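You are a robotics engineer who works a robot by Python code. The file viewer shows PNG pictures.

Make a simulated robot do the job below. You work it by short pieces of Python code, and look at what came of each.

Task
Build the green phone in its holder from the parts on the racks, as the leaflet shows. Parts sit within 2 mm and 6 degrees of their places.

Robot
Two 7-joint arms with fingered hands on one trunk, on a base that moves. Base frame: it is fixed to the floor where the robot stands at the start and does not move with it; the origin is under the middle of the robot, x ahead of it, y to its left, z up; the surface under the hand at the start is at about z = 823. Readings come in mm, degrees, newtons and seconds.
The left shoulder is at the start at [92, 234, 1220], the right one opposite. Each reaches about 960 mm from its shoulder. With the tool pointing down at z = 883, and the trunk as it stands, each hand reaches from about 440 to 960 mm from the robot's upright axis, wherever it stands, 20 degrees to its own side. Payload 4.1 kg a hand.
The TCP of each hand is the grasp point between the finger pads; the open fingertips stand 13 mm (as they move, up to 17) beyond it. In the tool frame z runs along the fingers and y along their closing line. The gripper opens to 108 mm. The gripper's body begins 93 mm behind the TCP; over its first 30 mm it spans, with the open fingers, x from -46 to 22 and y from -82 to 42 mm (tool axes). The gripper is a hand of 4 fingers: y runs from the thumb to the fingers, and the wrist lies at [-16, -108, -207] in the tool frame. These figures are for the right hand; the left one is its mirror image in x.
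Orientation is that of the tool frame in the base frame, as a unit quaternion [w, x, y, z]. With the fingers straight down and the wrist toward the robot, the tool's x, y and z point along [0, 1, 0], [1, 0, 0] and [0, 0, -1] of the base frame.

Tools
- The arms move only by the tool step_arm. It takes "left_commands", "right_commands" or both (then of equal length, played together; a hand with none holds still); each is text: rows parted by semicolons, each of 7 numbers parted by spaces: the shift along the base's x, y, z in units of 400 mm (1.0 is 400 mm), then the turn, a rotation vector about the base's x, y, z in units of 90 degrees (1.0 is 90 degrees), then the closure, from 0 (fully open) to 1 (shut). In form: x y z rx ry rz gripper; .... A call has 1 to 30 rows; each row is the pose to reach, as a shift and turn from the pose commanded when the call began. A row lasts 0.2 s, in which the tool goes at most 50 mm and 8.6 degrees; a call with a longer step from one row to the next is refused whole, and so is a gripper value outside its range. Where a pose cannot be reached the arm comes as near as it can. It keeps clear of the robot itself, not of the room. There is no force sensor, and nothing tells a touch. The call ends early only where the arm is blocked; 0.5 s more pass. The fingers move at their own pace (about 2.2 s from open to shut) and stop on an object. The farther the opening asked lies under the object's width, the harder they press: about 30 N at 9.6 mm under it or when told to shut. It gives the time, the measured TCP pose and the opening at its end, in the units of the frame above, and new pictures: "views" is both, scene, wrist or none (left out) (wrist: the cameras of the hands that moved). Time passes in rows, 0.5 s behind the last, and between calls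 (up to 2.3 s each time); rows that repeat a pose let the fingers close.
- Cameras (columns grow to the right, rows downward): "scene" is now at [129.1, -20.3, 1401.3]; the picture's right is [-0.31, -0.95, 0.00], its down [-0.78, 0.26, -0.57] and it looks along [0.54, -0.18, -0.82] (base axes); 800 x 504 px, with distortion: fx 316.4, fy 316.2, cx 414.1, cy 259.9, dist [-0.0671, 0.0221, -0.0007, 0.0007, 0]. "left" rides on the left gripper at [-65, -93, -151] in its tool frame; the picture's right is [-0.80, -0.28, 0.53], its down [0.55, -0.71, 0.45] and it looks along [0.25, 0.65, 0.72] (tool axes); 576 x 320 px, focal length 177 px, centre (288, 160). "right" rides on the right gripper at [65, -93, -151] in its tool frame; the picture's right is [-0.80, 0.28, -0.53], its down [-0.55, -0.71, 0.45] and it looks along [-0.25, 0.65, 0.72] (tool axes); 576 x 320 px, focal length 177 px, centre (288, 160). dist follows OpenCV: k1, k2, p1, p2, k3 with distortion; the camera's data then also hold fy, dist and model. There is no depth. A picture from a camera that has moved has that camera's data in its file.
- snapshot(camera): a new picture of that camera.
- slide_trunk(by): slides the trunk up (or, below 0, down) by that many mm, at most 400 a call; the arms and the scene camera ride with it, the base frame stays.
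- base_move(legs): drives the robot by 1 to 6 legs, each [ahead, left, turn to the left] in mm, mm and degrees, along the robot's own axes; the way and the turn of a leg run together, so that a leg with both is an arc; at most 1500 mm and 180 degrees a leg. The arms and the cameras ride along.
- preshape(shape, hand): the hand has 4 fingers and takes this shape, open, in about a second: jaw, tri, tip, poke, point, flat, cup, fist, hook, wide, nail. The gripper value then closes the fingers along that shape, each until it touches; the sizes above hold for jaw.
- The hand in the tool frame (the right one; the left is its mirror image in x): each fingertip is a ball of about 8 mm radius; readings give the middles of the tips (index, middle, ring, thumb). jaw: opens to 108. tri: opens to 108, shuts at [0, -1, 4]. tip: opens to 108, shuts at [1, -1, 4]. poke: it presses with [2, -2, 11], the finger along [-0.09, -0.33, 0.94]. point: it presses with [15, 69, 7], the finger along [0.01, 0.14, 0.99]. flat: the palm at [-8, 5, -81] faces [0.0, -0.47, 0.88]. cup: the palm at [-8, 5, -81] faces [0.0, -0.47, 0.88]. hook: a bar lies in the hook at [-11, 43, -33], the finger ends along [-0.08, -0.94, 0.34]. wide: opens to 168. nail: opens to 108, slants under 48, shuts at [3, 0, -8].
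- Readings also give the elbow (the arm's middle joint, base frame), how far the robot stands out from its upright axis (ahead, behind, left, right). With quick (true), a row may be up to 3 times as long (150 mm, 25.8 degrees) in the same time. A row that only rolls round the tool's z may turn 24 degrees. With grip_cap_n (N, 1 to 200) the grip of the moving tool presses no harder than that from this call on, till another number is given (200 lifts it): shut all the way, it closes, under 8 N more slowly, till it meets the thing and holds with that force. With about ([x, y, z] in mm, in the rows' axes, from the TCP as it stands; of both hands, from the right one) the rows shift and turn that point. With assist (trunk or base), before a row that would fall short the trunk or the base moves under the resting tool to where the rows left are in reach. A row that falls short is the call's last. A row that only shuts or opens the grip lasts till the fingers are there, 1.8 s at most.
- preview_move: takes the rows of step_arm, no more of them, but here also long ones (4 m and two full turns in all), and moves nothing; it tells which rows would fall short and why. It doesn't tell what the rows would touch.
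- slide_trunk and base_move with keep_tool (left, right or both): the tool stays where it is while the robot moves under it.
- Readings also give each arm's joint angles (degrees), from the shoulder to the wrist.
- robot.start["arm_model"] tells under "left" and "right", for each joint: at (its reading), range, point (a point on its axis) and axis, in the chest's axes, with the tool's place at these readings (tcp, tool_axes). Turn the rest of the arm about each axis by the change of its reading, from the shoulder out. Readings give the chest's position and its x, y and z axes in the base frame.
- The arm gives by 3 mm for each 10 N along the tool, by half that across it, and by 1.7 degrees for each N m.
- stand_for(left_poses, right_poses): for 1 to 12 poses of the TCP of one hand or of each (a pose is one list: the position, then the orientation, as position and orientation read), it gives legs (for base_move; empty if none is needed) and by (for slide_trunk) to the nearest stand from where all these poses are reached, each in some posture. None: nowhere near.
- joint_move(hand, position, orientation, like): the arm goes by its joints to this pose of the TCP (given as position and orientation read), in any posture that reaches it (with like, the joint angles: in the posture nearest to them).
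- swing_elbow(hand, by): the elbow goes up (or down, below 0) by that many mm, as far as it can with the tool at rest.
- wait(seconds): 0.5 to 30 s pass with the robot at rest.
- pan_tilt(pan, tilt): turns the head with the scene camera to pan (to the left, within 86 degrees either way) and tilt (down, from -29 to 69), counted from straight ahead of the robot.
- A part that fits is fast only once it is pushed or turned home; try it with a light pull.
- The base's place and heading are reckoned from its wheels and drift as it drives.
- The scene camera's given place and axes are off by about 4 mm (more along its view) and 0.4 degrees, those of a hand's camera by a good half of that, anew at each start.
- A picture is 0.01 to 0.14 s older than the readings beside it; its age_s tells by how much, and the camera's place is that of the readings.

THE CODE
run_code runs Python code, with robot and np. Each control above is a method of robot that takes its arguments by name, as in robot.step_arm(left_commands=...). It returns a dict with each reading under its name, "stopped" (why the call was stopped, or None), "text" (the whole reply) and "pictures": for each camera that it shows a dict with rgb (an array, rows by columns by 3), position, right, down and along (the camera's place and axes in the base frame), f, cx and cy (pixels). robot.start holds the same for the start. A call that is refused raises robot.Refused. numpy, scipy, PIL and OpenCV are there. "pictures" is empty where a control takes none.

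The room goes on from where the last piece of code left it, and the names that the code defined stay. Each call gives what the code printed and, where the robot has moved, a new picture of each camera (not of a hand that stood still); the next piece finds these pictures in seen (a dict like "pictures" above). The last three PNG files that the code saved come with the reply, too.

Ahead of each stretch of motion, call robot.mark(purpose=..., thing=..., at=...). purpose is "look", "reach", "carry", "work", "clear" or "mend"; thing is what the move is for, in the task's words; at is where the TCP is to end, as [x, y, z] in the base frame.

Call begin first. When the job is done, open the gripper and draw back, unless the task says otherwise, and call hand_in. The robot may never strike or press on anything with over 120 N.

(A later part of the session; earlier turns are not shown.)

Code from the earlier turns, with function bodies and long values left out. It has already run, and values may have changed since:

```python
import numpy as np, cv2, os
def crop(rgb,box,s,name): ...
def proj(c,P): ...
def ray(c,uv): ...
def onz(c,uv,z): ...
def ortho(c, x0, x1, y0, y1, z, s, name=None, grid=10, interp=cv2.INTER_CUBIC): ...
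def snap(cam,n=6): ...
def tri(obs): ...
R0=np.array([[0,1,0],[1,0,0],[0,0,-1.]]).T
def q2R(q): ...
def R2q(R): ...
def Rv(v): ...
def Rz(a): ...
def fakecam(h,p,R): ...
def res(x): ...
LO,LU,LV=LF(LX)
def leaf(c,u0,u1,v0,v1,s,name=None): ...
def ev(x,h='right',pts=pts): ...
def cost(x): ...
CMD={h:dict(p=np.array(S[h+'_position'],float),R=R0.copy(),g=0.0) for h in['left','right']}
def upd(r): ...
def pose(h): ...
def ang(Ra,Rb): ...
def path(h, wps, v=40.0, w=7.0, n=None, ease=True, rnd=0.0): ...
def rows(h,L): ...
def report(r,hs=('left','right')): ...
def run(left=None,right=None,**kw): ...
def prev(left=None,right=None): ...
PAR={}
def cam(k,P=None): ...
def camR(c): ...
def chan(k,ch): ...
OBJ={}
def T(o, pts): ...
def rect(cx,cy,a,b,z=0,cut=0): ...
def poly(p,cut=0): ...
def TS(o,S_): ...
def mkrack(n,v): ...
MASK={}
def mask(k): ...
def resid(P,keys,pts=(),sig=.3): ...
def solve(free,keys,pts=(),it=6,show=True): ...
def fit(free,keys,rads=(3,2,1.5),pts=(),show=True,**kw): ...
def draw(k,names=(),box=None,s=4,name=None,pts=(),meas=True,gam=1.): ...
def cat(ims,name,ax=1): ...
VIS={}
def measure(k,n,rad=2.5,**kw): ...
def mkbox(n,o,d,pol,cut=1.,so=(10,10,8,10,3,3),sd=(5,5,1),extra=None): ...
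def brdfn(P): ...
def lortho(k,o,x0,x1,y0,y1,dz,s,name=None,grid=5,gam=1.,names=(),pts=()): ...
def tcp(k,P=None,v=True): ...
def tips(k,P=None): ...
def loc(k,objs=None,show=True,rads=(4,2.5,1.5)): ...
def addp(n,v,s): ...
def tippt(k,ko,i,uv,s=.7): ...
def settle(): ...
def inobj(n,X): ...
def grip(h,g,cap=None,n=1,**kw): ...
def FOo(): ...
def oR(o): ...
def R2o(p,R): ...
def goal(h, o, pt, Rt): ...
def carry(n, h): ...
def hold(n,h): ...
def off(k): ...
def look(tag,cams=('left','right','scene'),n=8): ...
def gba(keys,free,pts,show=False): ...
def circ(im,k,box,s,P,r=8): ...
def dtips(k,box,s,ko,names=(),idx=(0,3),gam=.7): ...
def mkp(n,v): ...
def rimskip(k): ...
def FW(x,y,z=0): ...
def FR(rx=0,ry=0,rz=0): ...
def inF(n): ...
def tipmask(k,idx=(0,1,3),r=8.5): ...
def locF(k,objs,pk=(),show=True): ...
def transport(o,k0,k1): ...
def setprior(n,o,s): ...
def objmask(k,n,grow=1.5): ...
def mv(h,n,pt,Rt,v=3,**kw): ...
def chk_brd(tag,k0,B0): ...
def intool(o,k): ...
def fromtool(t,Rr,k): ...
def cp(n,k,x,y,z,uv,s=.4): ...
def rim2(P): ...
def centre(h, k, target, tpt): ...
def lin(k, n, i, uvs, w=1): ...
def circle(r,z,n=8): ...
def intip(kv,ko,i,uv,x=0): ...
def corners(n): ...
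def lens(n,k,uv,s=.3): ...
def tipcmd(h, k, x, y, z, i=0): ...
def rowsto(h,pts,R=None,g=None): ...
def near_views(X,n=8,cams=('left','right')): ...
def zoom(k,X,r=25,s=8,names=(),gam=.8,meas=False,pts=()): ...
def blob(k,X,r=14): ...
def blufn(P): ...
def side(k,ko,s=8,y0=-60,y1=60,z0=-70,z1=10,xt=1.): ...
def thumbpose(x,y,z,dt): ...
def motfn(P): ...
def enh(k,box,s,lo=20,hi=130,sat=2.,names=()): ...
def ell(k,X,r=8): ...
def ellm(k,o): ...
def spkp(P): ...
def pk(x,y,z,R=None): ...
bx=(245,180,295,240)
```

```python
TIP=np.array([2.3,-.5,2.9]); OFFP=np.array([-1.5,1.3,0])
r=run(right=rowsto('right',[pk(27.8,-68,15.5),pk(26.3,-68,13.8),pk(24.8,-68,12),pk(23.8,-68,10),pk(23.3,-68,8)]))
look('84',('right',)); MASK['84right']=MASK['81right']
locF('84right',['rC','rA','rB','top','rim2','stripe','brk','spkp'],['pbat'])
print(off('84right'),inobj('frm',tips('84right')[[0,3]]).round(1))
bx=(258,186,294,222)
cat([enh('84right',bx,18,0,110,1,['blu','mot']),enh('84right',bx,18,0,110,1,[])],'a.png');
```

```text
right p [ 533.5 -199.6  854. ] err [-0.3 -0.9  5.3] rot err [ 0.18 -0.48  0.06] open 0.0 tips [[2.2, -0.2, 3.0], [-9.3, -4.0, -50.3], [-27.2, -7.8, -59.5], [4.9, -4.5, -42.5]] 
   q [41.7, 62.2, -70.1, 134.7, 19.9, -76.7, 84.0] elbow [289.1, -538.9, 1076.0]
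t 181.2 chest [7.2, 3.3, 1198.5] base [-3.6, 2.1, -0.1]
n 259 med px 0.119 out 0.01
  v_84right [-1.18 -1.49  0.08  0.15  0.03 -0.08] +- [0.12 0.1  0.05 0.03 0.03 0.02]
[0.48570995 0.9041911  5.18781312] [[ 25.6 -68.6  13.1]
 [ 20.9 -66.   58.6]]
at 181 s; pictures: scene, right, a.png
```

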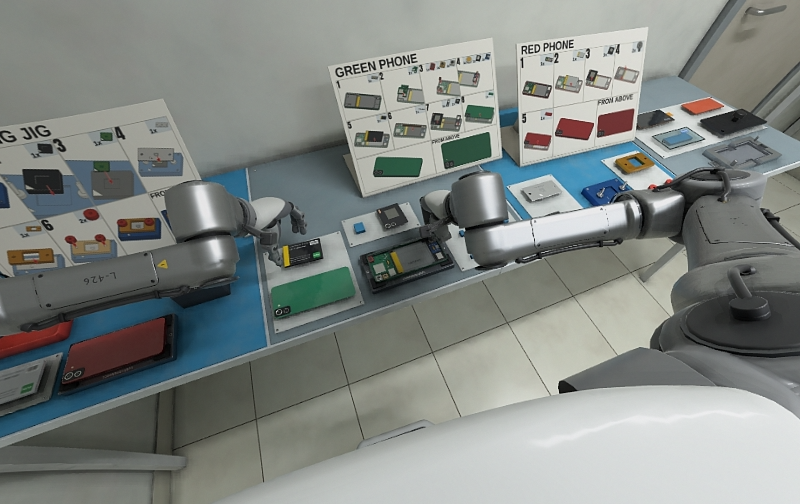

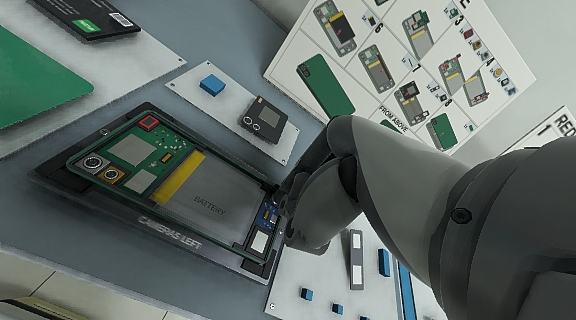

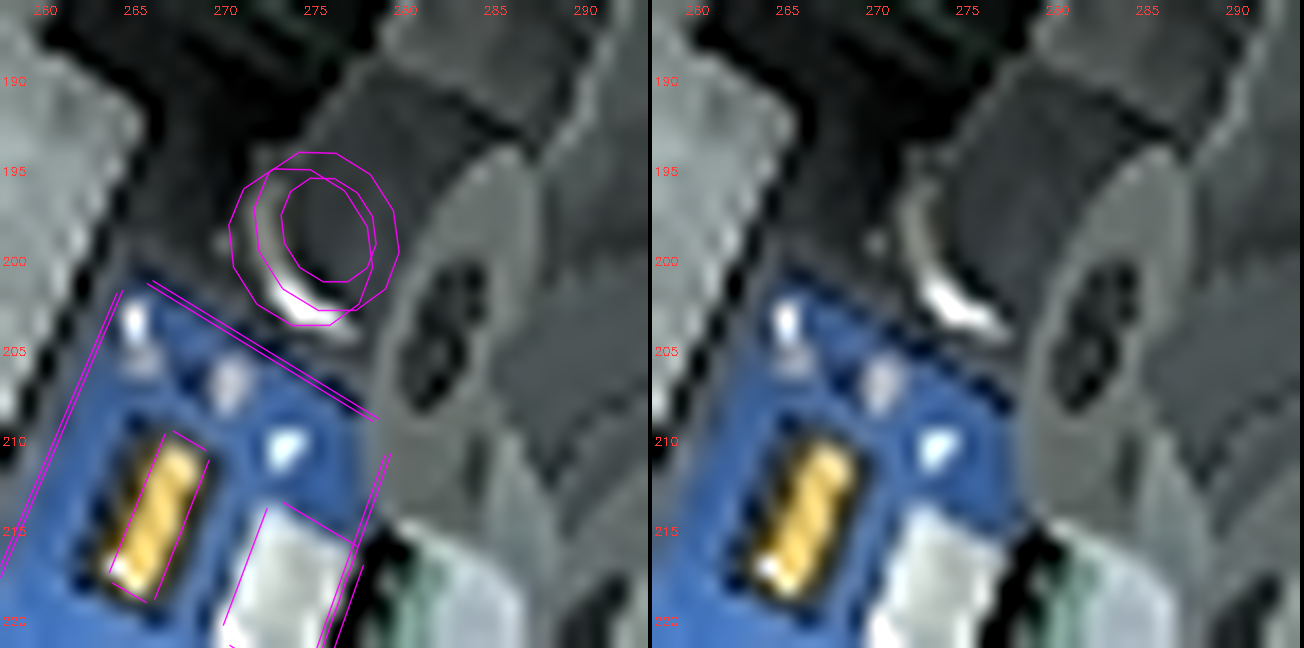

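```python
print(near_views(PAR['bat'][:3],10)); print(near_views(PAR['flex'][:3],10))
def leafviews(u,v,n=6): return near_views(LO+u*LU+v*LV,n)
print(leafviews(160,140),leafviews(50,140))
look('85',('left',)); 
cat([lortho(k,PAR['flex'][:4],-20,20,-70,70,0,10,gam=.8) for k in ['58right','59right','3right','42right','9right']],'a.png',0)
draw('85left',['bat'],(150,60,450,320),4,'b.png',meas=False,gam=.7);
```

```text
[(177, 197, '34left', [346.0, 225.0], 72), (177, 197, '38left', [346.0, 225.0], 72), (177, 198, '27left', [347.0, 224.0], 72), (177, 198, '28left', [347.0, 224.0], 72), (177, 198, '30left', [347.0, 224.0], 72), (177, 198, '31left', [347.0, 224.0], 72), (177, 198, '32left', [347.0, 224.0], 72), (177, 198, '33left', [347.0, 224.0], 72), (193, 234, '55right', [204.0, 71.0], 42), (198, 253, '16left', [203.0, 272.0], 35)]
[(173, 186, '43right', [222.0, 132.0], 52), (178, 192, '44right', [220.0, 137.0], 53), (181, 204, '59right', [329.0, 242.0], 46), (182, 205, '60right', [330.0, 243.0], 45), (184, 198, '42right', [220.0, 140.0], 54), (190, 323, '1left', [524.0, 100.0], 49), (190, 323, '3left', [524.0, 100.0], 49), (196, 220, '58right', [317.0, 245.0], 49), (217, 256, '74right', [368.0, 236.0], 35), (218, 257, '75right', [367.0, 236.0], 35)]
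[(273, 339, '3right', [343.0, 41.0], 12), (273, 339, '4right', [343.0, 41.0], 12), (273, 339, '7right', [343.0, 41.0], 12), (285, 373, '2right', [290.0, 10.0], 15), (289, 413, '79right', [403.0, 21.0], 8), (291, 384, '20left', [144.0, 111.0], 6)] [(197, 257, '4left', [292.0, 12.0], 16), (218, 304, '20left', [116.0, 158.0], 7), (263, 313, '1left', [306.0, 47.0], 24), (263, 313, '3left', [306.0, 47.0], 24), (284, 369, '83right', [338.0, 21.0], 10), (286, 373, '84right', [338.0, 20.0], 9)]
at 181 s; pictures: b.png
```

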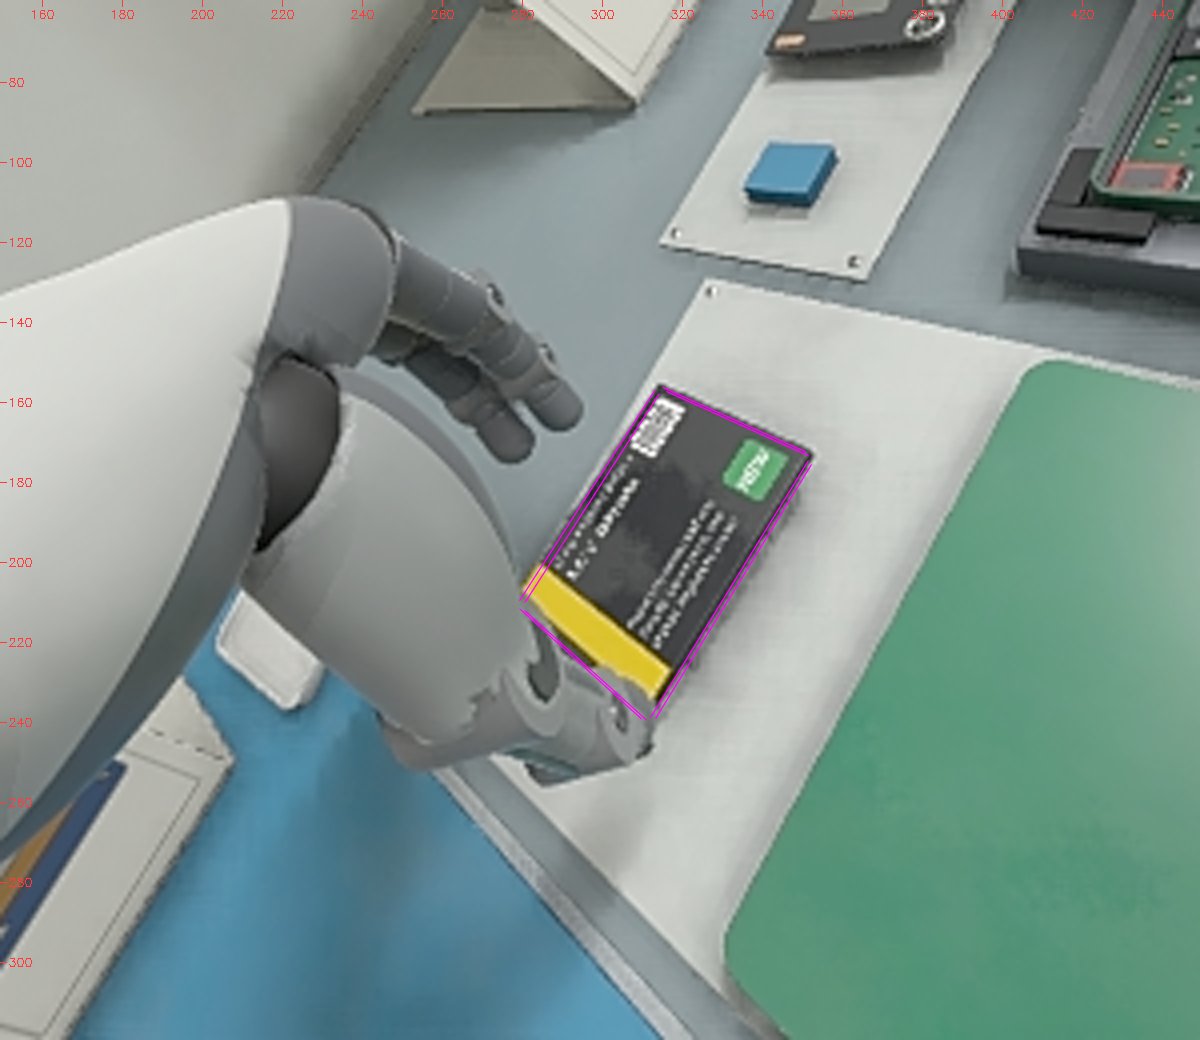

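```python
addp('batx',[0,34.5,56,10.5],[1,4,3,3])
def batfn(P):
    a,b,t=P['batd'][:3]; return TS(P['bat'],np.concatenate([rect(0,0,a,b,0,2),rect(0,0,a,b,-t,2),rect(*P['batx'],0,1)]))
OBJ['bat']=(batfn,[('L',-1)]*8+[('y',1)]*4); VIS['bat']=[1]*4+[-1]*4+[0]*4
MASK['85left']=MASK['42left']; MASK['57left']=MASK['42left']; MASK['57right']=MASK['48right']
loc('85left',['rA','rB','top','back'],show=True)
loc('57right',['rA','back'],show=True)
setprior('bat',[595,86,836,-.7,0,0],[3,3,2,2,.3,.3]); setprior('batd',[58,84,3.6],[2,2,1])
kb=['34left','85left','55right','56right','57right','16left','1left']
fit(['bat','batd','batx'],[(k,'bat') for k in kb],rads=(3,2,1.3),thr=3)
cat([cat([zoom(k,PAR['bat'][:3],50,5,['bat'],meas=True) for k in kb[i:i+3]],None) for i in(0,3)],'a.png',0);
```

```text
n 187 med px 0.092 out 0.02
  v_85left [-0.11  0.77  0.23  0.01  0.02  0.07] +- [0.18 0.14 0.11 0.02 0.05 0.03]
n 152 med px 0.161 out 0.03
  v_57right [-0.54 -1.4  -0.03 -0.12  0.05  0.06] +- [0.19 0.23 0.2  0.05 0.06 0.04]
n 256 med px 0.118 out 0.0
  bat [594.08  85.39 837.57  -0.46   0.09   0.22] +- [0.06 0.06 0.1  0.09 0.12 0.14]
  batd [57.41 84.07  3.8 ] +- [0.13 0.12 0.16]
  batx [ 0.23 35.39 56.52 11.13] +- [0.17 0.08 0.31 0.1 ]
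at 181 s; pictures: a.png
```

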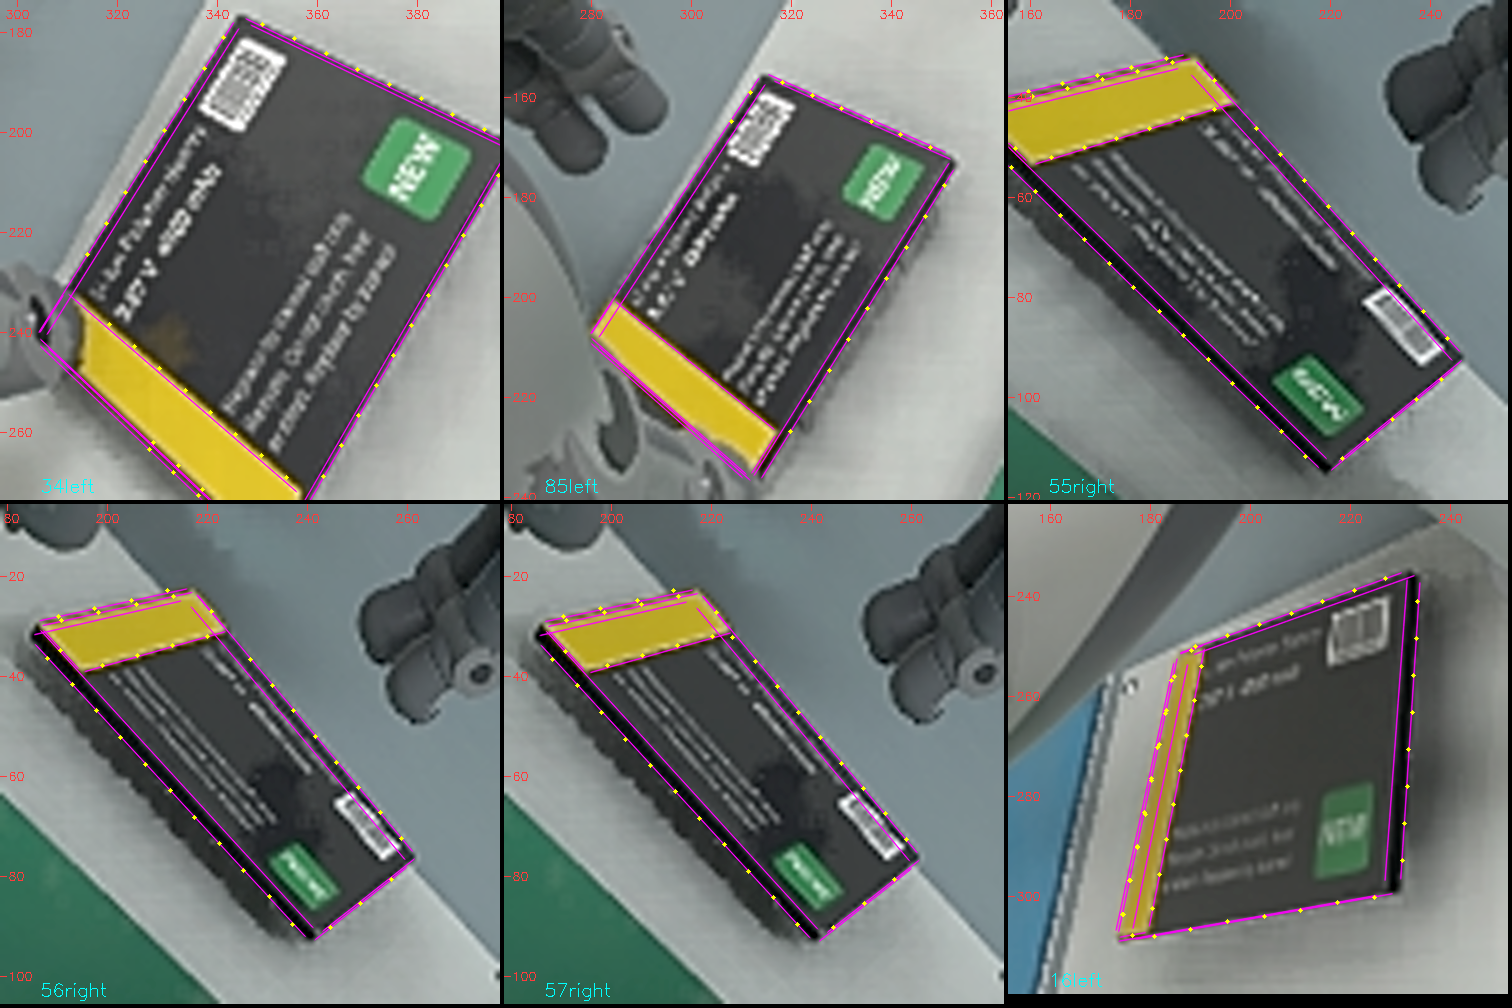

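```python
cat([lortho(k,PAR['flex'][:4],-12,12,-66,66,0,9,gam=.8) for k in ['58right','3right','42right','9right']],'a.png',0)
cat([zoom('43right',T(PAR['flex'],[0,52,0]),18,14),zoom('43right',T(PAR['flex'],[0,-52,0]),18,14),zoom('59right',T(PAR['flex'],[0,-52,0]),18,14)],'b.png')
cat([leaf(cam(k),0,320,100,200,4.5) for k in ['80right','20left']],'c.png',0);
```

```text
at 181 s; pictures: a.png, b.png, c.png
```

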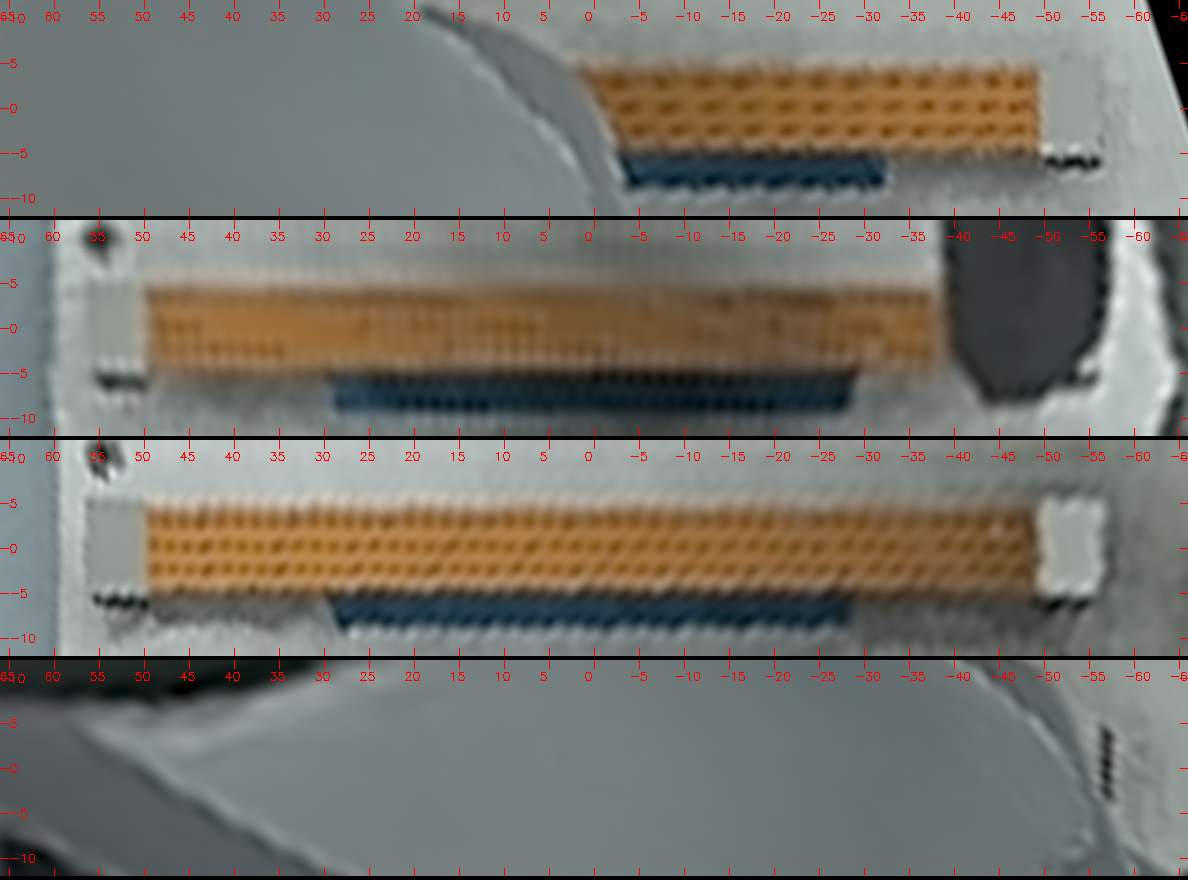

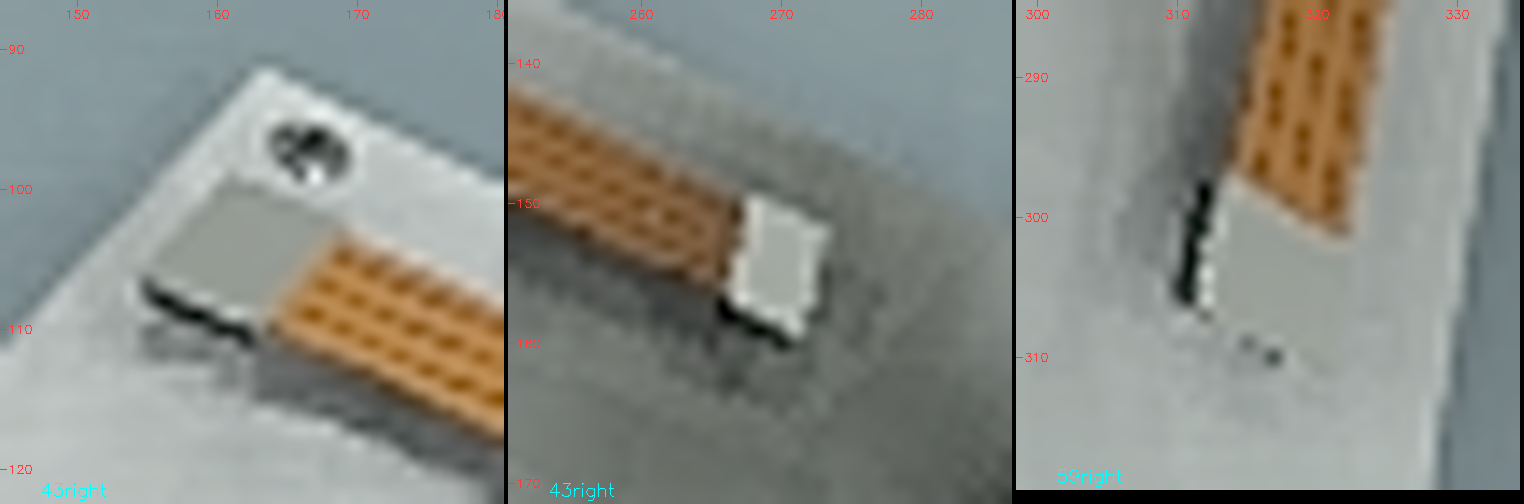

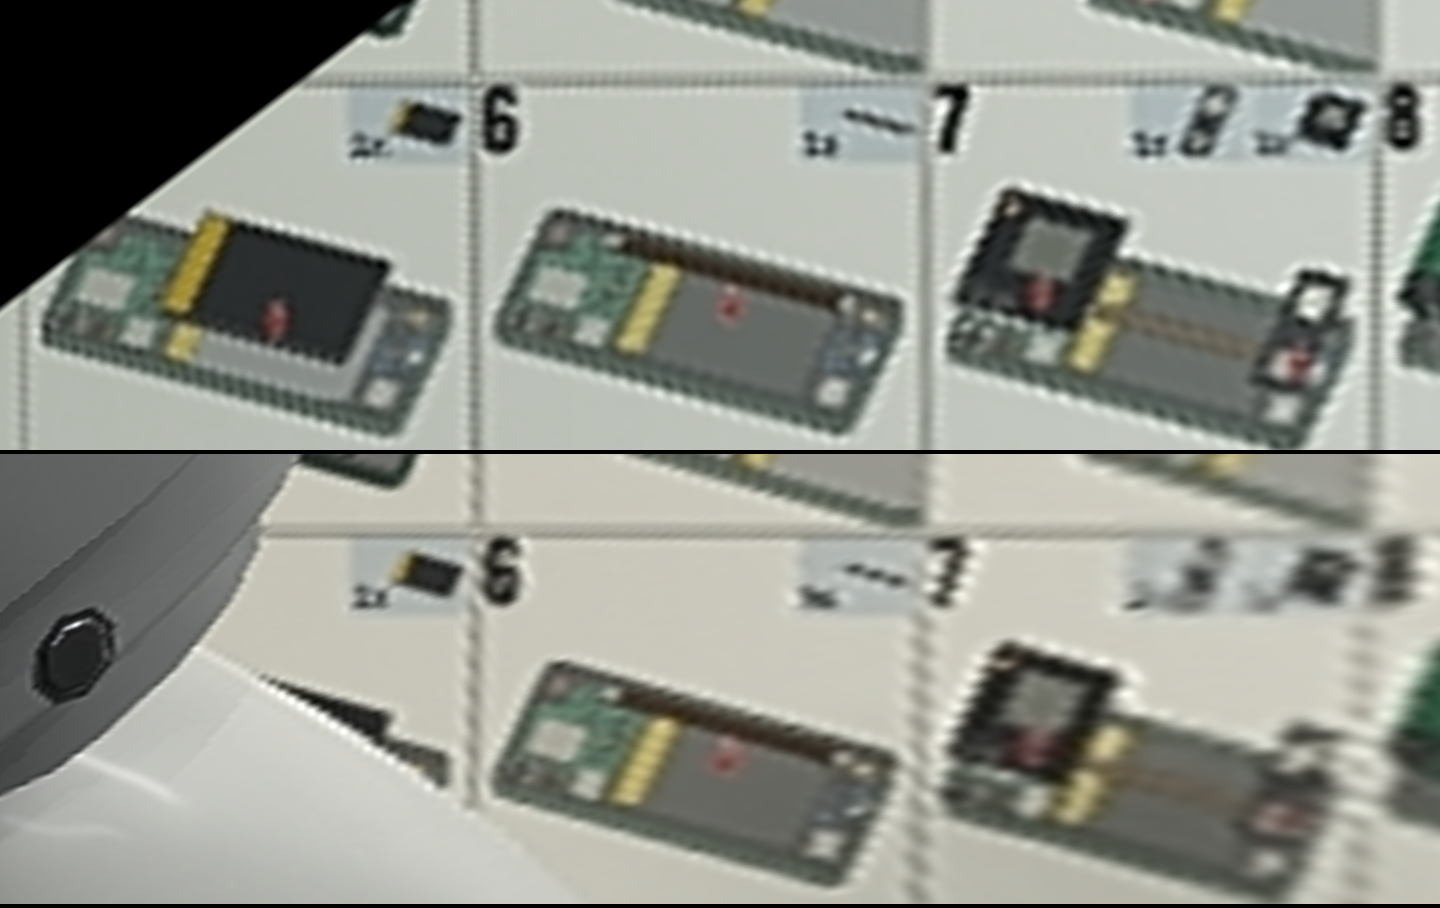

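```python
BAT0=PAR['bat'].copy(); Rl=Rz(-.46)@R0
pl=np.r_[BAT0[:2],838.3]-Rl@np.array([2.2,.3,3.6])-[-1,.4,.4]; print(pl)
robot.mark(purpose='reach',thing='battery',at=[round(float(x),1) for x in pl])
p0=CMD['right']['p']; Rf=Rz(3.44)@R0
pf=np.r_[PAR['flex'][:2],872]-Rf@np.array([2.5,-.6,0])+[2,-1,0]
Lr=path('right',[(p0+[0,0,24],None,0,12),(pf,Rf,0,26)],rnd=.8)
Ll=path('left',[(pl+[0,2,16],Rl,None,10),(pl+[0,0,10],Rl,None,6)],w=6,n=len(Lr))
print(len(Lr),len(Ll))
r=run(left=Ll,right=Lr)
look('86'); MASK['86left']=MASK['42left']; MASK['86right']=MASK['48right']
loc('86left',['rA','rB','top','back','bat'])
print(off('86left'),intool(BAT0,'86left')[0],inobj('bat',tips('86left')[[0,1,3]]).round(1))
draw('86left',['bat'],(220,110,420,290),6,'a.png',gam=.7,pts=tips('86left')[[0,1,3]]);
```

```text
[594.7588143   82.79708394 841.5       ]
9 9
left p [592.4  82.4 852.6] err [-2.4 -0.4  1.1] rot err [-0.   -0.16 -0.03] open 70.0 tips [[-9.5, 42.8, 4.2], [9.1, 43.7, 3.6], [27.4, -7.7, -59.7], [5.1, -42.6, 2.9]] 
   q [56.0, 42.9, -77.0, 121.1, 24.8, -85.3, 91.3] elbow [389.6, 424.1, 1066.1]
right p [ 636.1 -292.1  872.5] err [-1.3 -1.7  0.5] rot err [0.08 0.08 0.12] open 0.0 tips [[2.2, -0.2, 3.0], [-9.3, -4.0, -50.3], [-27.2, -7.8, -59.5], [4.9, -4.5, -42.5]] 
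   q [46.5, 68.9, -65.4, 118.4, 35.2, -59.5, 69.9] elbow [284.8, -556.5, 1129.9]
t 183.4 chest [9.4, 1.4, 1200.0] base [-3.6, 2.1, -0.1]
n 226 med px 0.065 out 0.03
  v_86left [-0.11  0.4   0.43  0.13 -0.08  0.03] +- [0.15 0.13 0.1  0.04 0.05 0.02]
[-1.27544928  0.83704083  0.84068595] [ 1.79141951  0.54886998 14.76554567] [[ 42.2 -11.3  10.8]
 [ 43.1   7.3  11.4]
 [-43.2   3.4  11.6]]
at 183 s; pictures: scene, right, left, a.png
```

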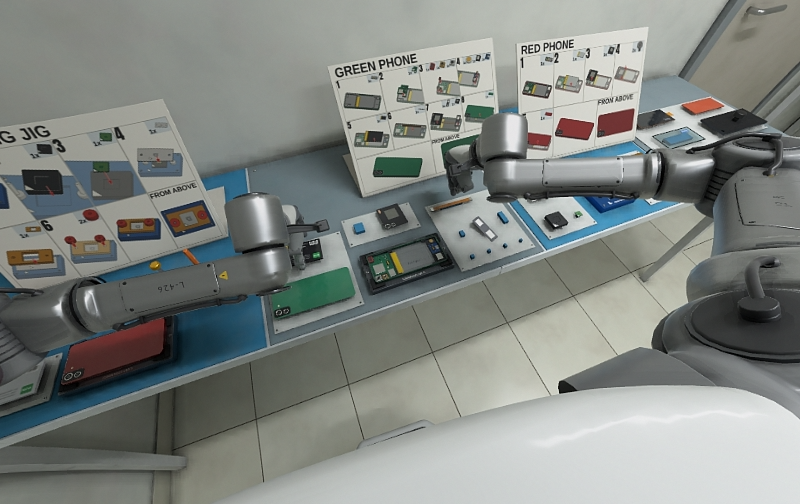

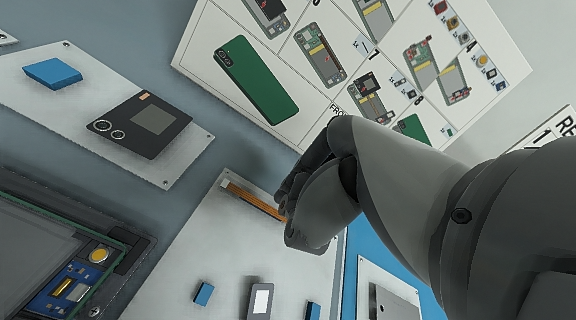

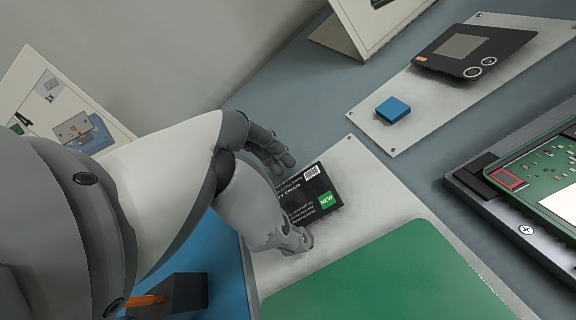

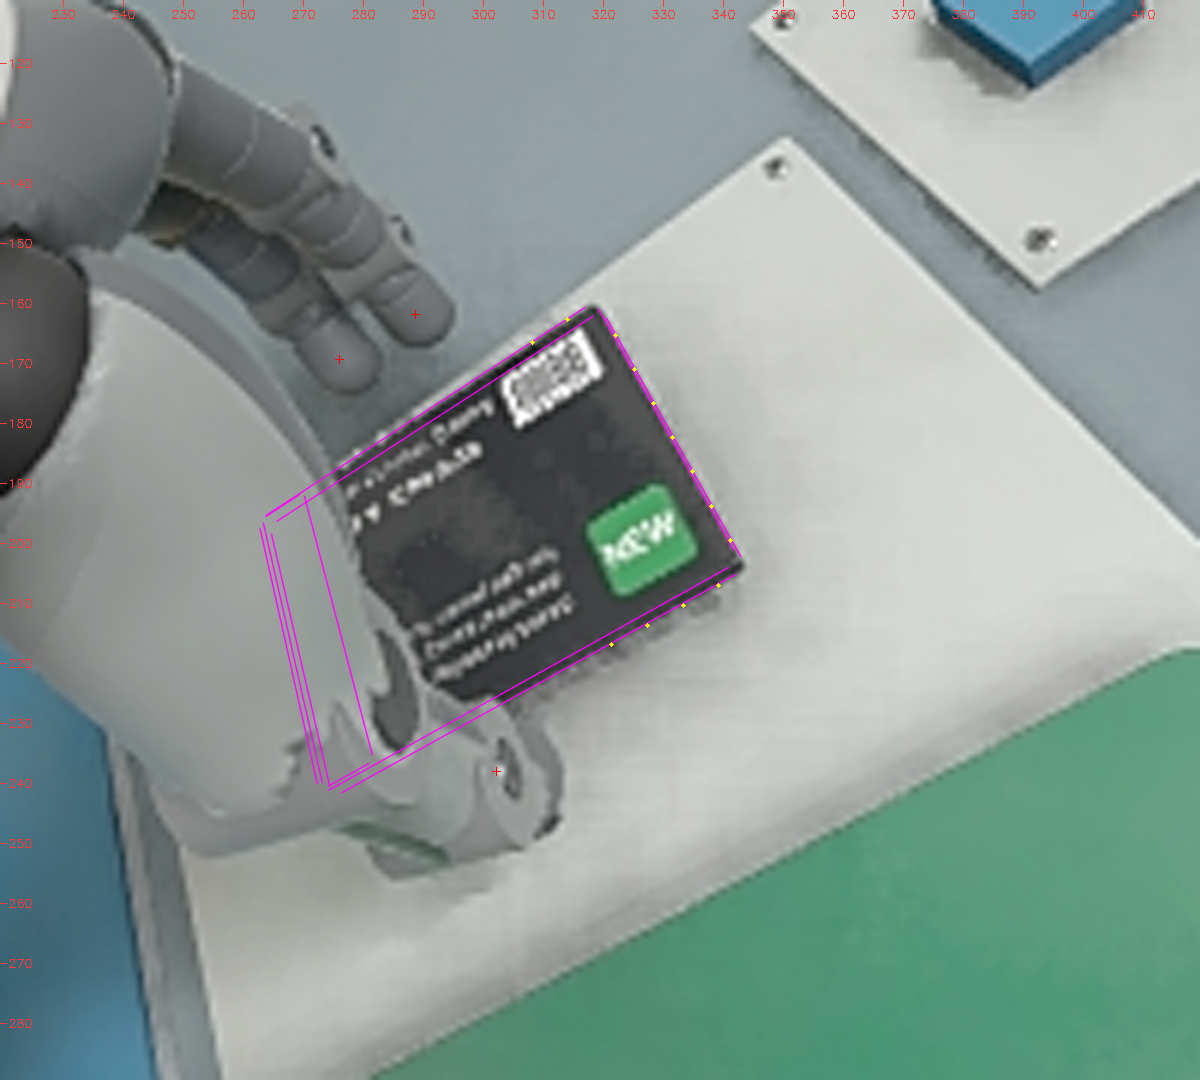

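```python
pc=CMD['left']['p']+[.3,-.2,-10.7]
g0=CMD['left']['g']
r=run(left=[(pc+[0,0,z],Rl,g0) for z in (7.5,4,1.5,0)]+[(pc,Rl,1.0)]*2,grip_cap_n=10)
look('87',('left',))
ML=[[(0,90),(150,140),(215,108),(250,110),(275,125),(290,150),(299,165),(297,176),(280,182),(283,205),(292,214),(305,216),(316,235),(315,255),(285,260),(245,258),(215,220),(150,280),(130,320),(0,320)]]
MASK['87left']=ML
loc('87left',['rA','rB','top','back'])
setprior('bat',BAT0,[2,2,.3,2,.7,.7]); fit(['bat'],[('87left','bat')],rads=(2.5,1.5,1.2),chunk=5,thr=3); B87=PAR['bat'].copy()
print(off('87left'),intool(B87,'87left')[0],inobj('bat',tips('87left')[[0,1,3]]).round(1))
draw('87left',['bat'],(240,130,380,270),7,'a.png',gam=.7,pts=tips('87left')[[0,1,3]])
MASK['86right']=MASK['81right']
locF('86right',['rC','rB','top','rim2','flex'],['pbat'])
X=FW(26.9,-68.1,3.8); PAR['mot']=R2o(X,FR()); print(ell('86right',X,14),ellm('86right',PAR['mot']))
draw('86right',['mot','blu','pbat','rim2'],(0,190,180,320),6,'b.png',gam=.6,meas=False);
```

```text
left p [592.2  81.8 842.1] err [-2.9 -0.8  1.3] rot err [-0.   -0.32 -0.03] open 53.3 tips [[-10.1, 34.1, 4.4], [9.5, 33.5, 4.3], [27.3, -7.3, -65.6], [3.0, -34.8, 3.4]] 
   q [55.0, 42.4, -77.5, 120.0, 23.4, -84.4, 91.3] elbow [385.7, 422.8, 1055.0]
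t 186.1 chest [9.4, 1.5, 1200.0] base [-3.6, 2.1, -0.1]
n 205 med px 0.058 out 0.0
  v_87left [-0.82  1.42  0.5  -0.01  0.01 -0.06] +- [0.15 0.13 0.09 0.04 0.05 0.02]
n 19 med px 0.039 out 0.0
  bat [593.21  85.51 837.55  -1.23   0.2    0.33] +- [0.25 0.11 0.29 0.33 0.6  0.47]
[-1.72162962  1.02506326  0.08918424] [ 1.8980851  -0.14821981  3.33793136] [[ 34.4 -11.6  -0.7]
 [ 33.6   8.   -0.7]
 [-34.7   0.7  -0.3]]
n 221 med px 0.108 out 0.0
  v_86right [ 0.1  -0.69  1.21  0.18  0.07  0.04] +- [0.17 0.16 0.11 0.04 0.05 0.02]
[ 98.41 254.13   4.88   7.53 151.27] [ 99.12 253.15   4.76   7.44 152.32]
at 186 s; pictures: scene, left, a.png, b.png
```

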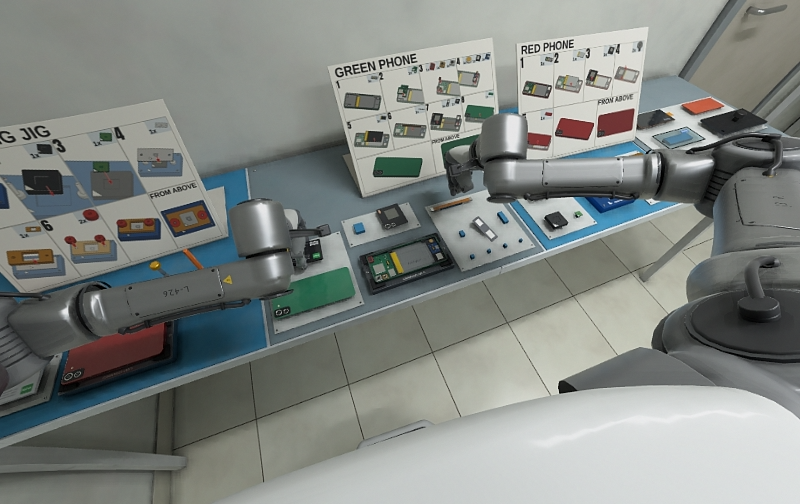

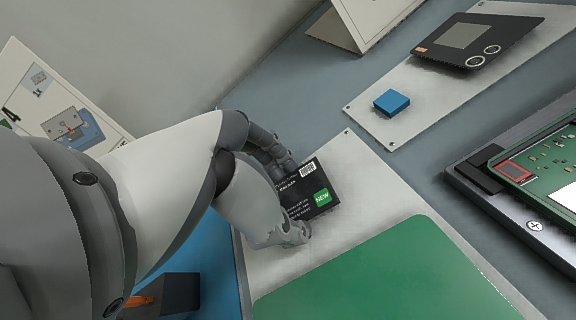

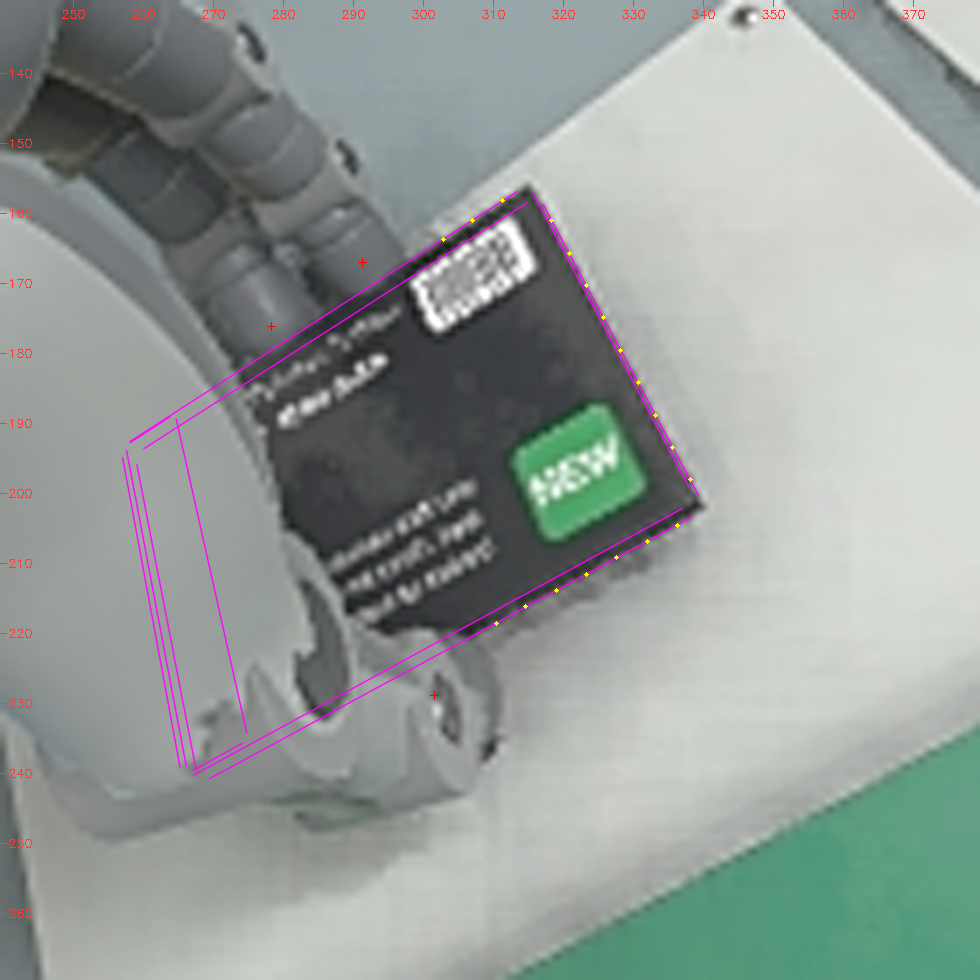

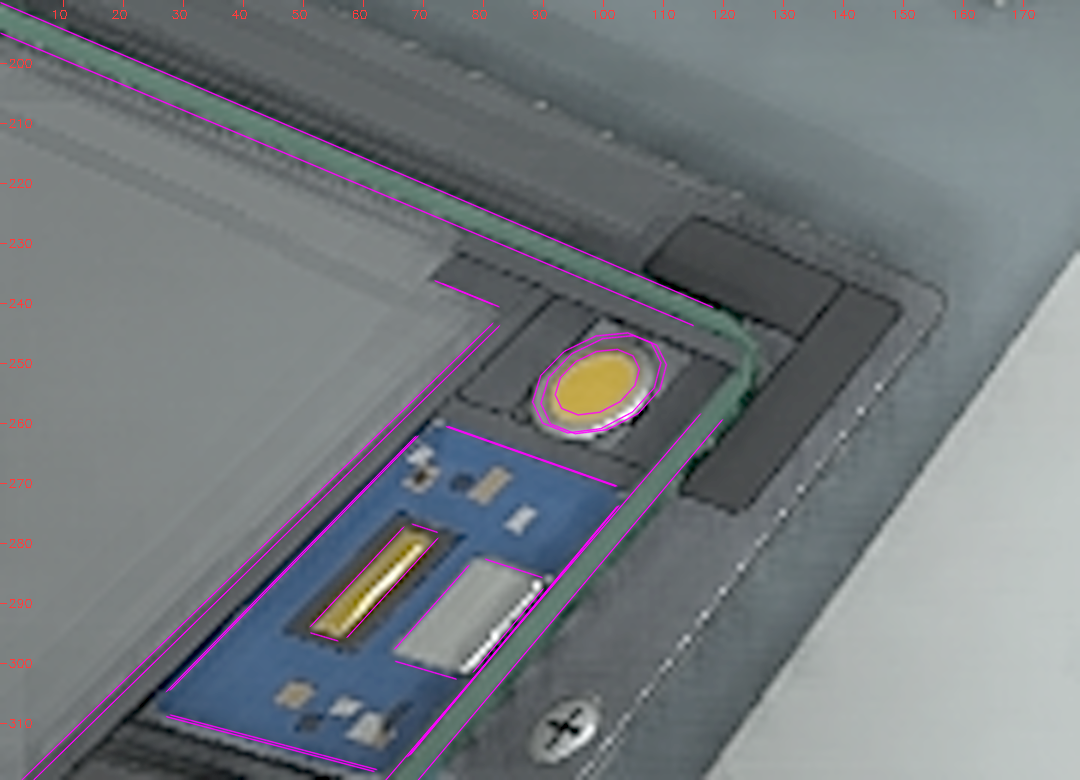

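```python
pg,Rg=goal('left',B87,FW(.26,-13.13,20.5),FR()); print(pg)
robot.mark(purpose='carry',thing='battery',at=[round(float(x),1) for x in pg-[0,0,3]])
p0=CMD['left']['p']
L=path('left',[(p0+[0,0,20],None,1.,8),(p0+[-8,-20,32],None,1.,18),(pg+[6,16,13],Rg,1.,34),(pg,Rg,1.,9)],w=5,rnd=.7)
print(len(L)); pv=prev(left=L)
if 'every row is in reach' in pv['text']:
    r=run(left=L)
    look('88'); MASK['88left']=ML
    MASK['88right']=MASK['81right']
    draw('88left',[],(200,90,450,320),5,'a.png',gam=.6); draw('88right',[],(0,120,240,320),5,'b.png',gam=.6)
```

```text
[ 507.46974791 -144.64149995  861.5163416 ]
14
every row is in reach
left fingertips at the last pose, as now bent (base frame): [[540.0, -153.0, 859.0], [538.0, -134.0, 859.0], [496.0, -119.0, 929.0], [470.0, -145.0, 860.0]]
left p [ 503.7 -146.4  862.9] err [-3.8 -1.8  1.4] rot err [-0.05 -0.07 -0.23] open 53.0 tips [[-10.1, 34.1, 4.4], [9.5, 33.5, 4.3], [27.4, -4.5, -70.4], [3.0, -34.8, 3.4]] 
   q [68.7, 9.9, -85.7, 109.7, 30.8, -104.1, 113.7] elbow [442.4, 199.6, 1059.4]
t 189.4 chest [8.5, 2.5, 1201.1] base [-3.6, 2.1, -0.1]
at 189 s; pictures: scene, left, a.png, b.png
```

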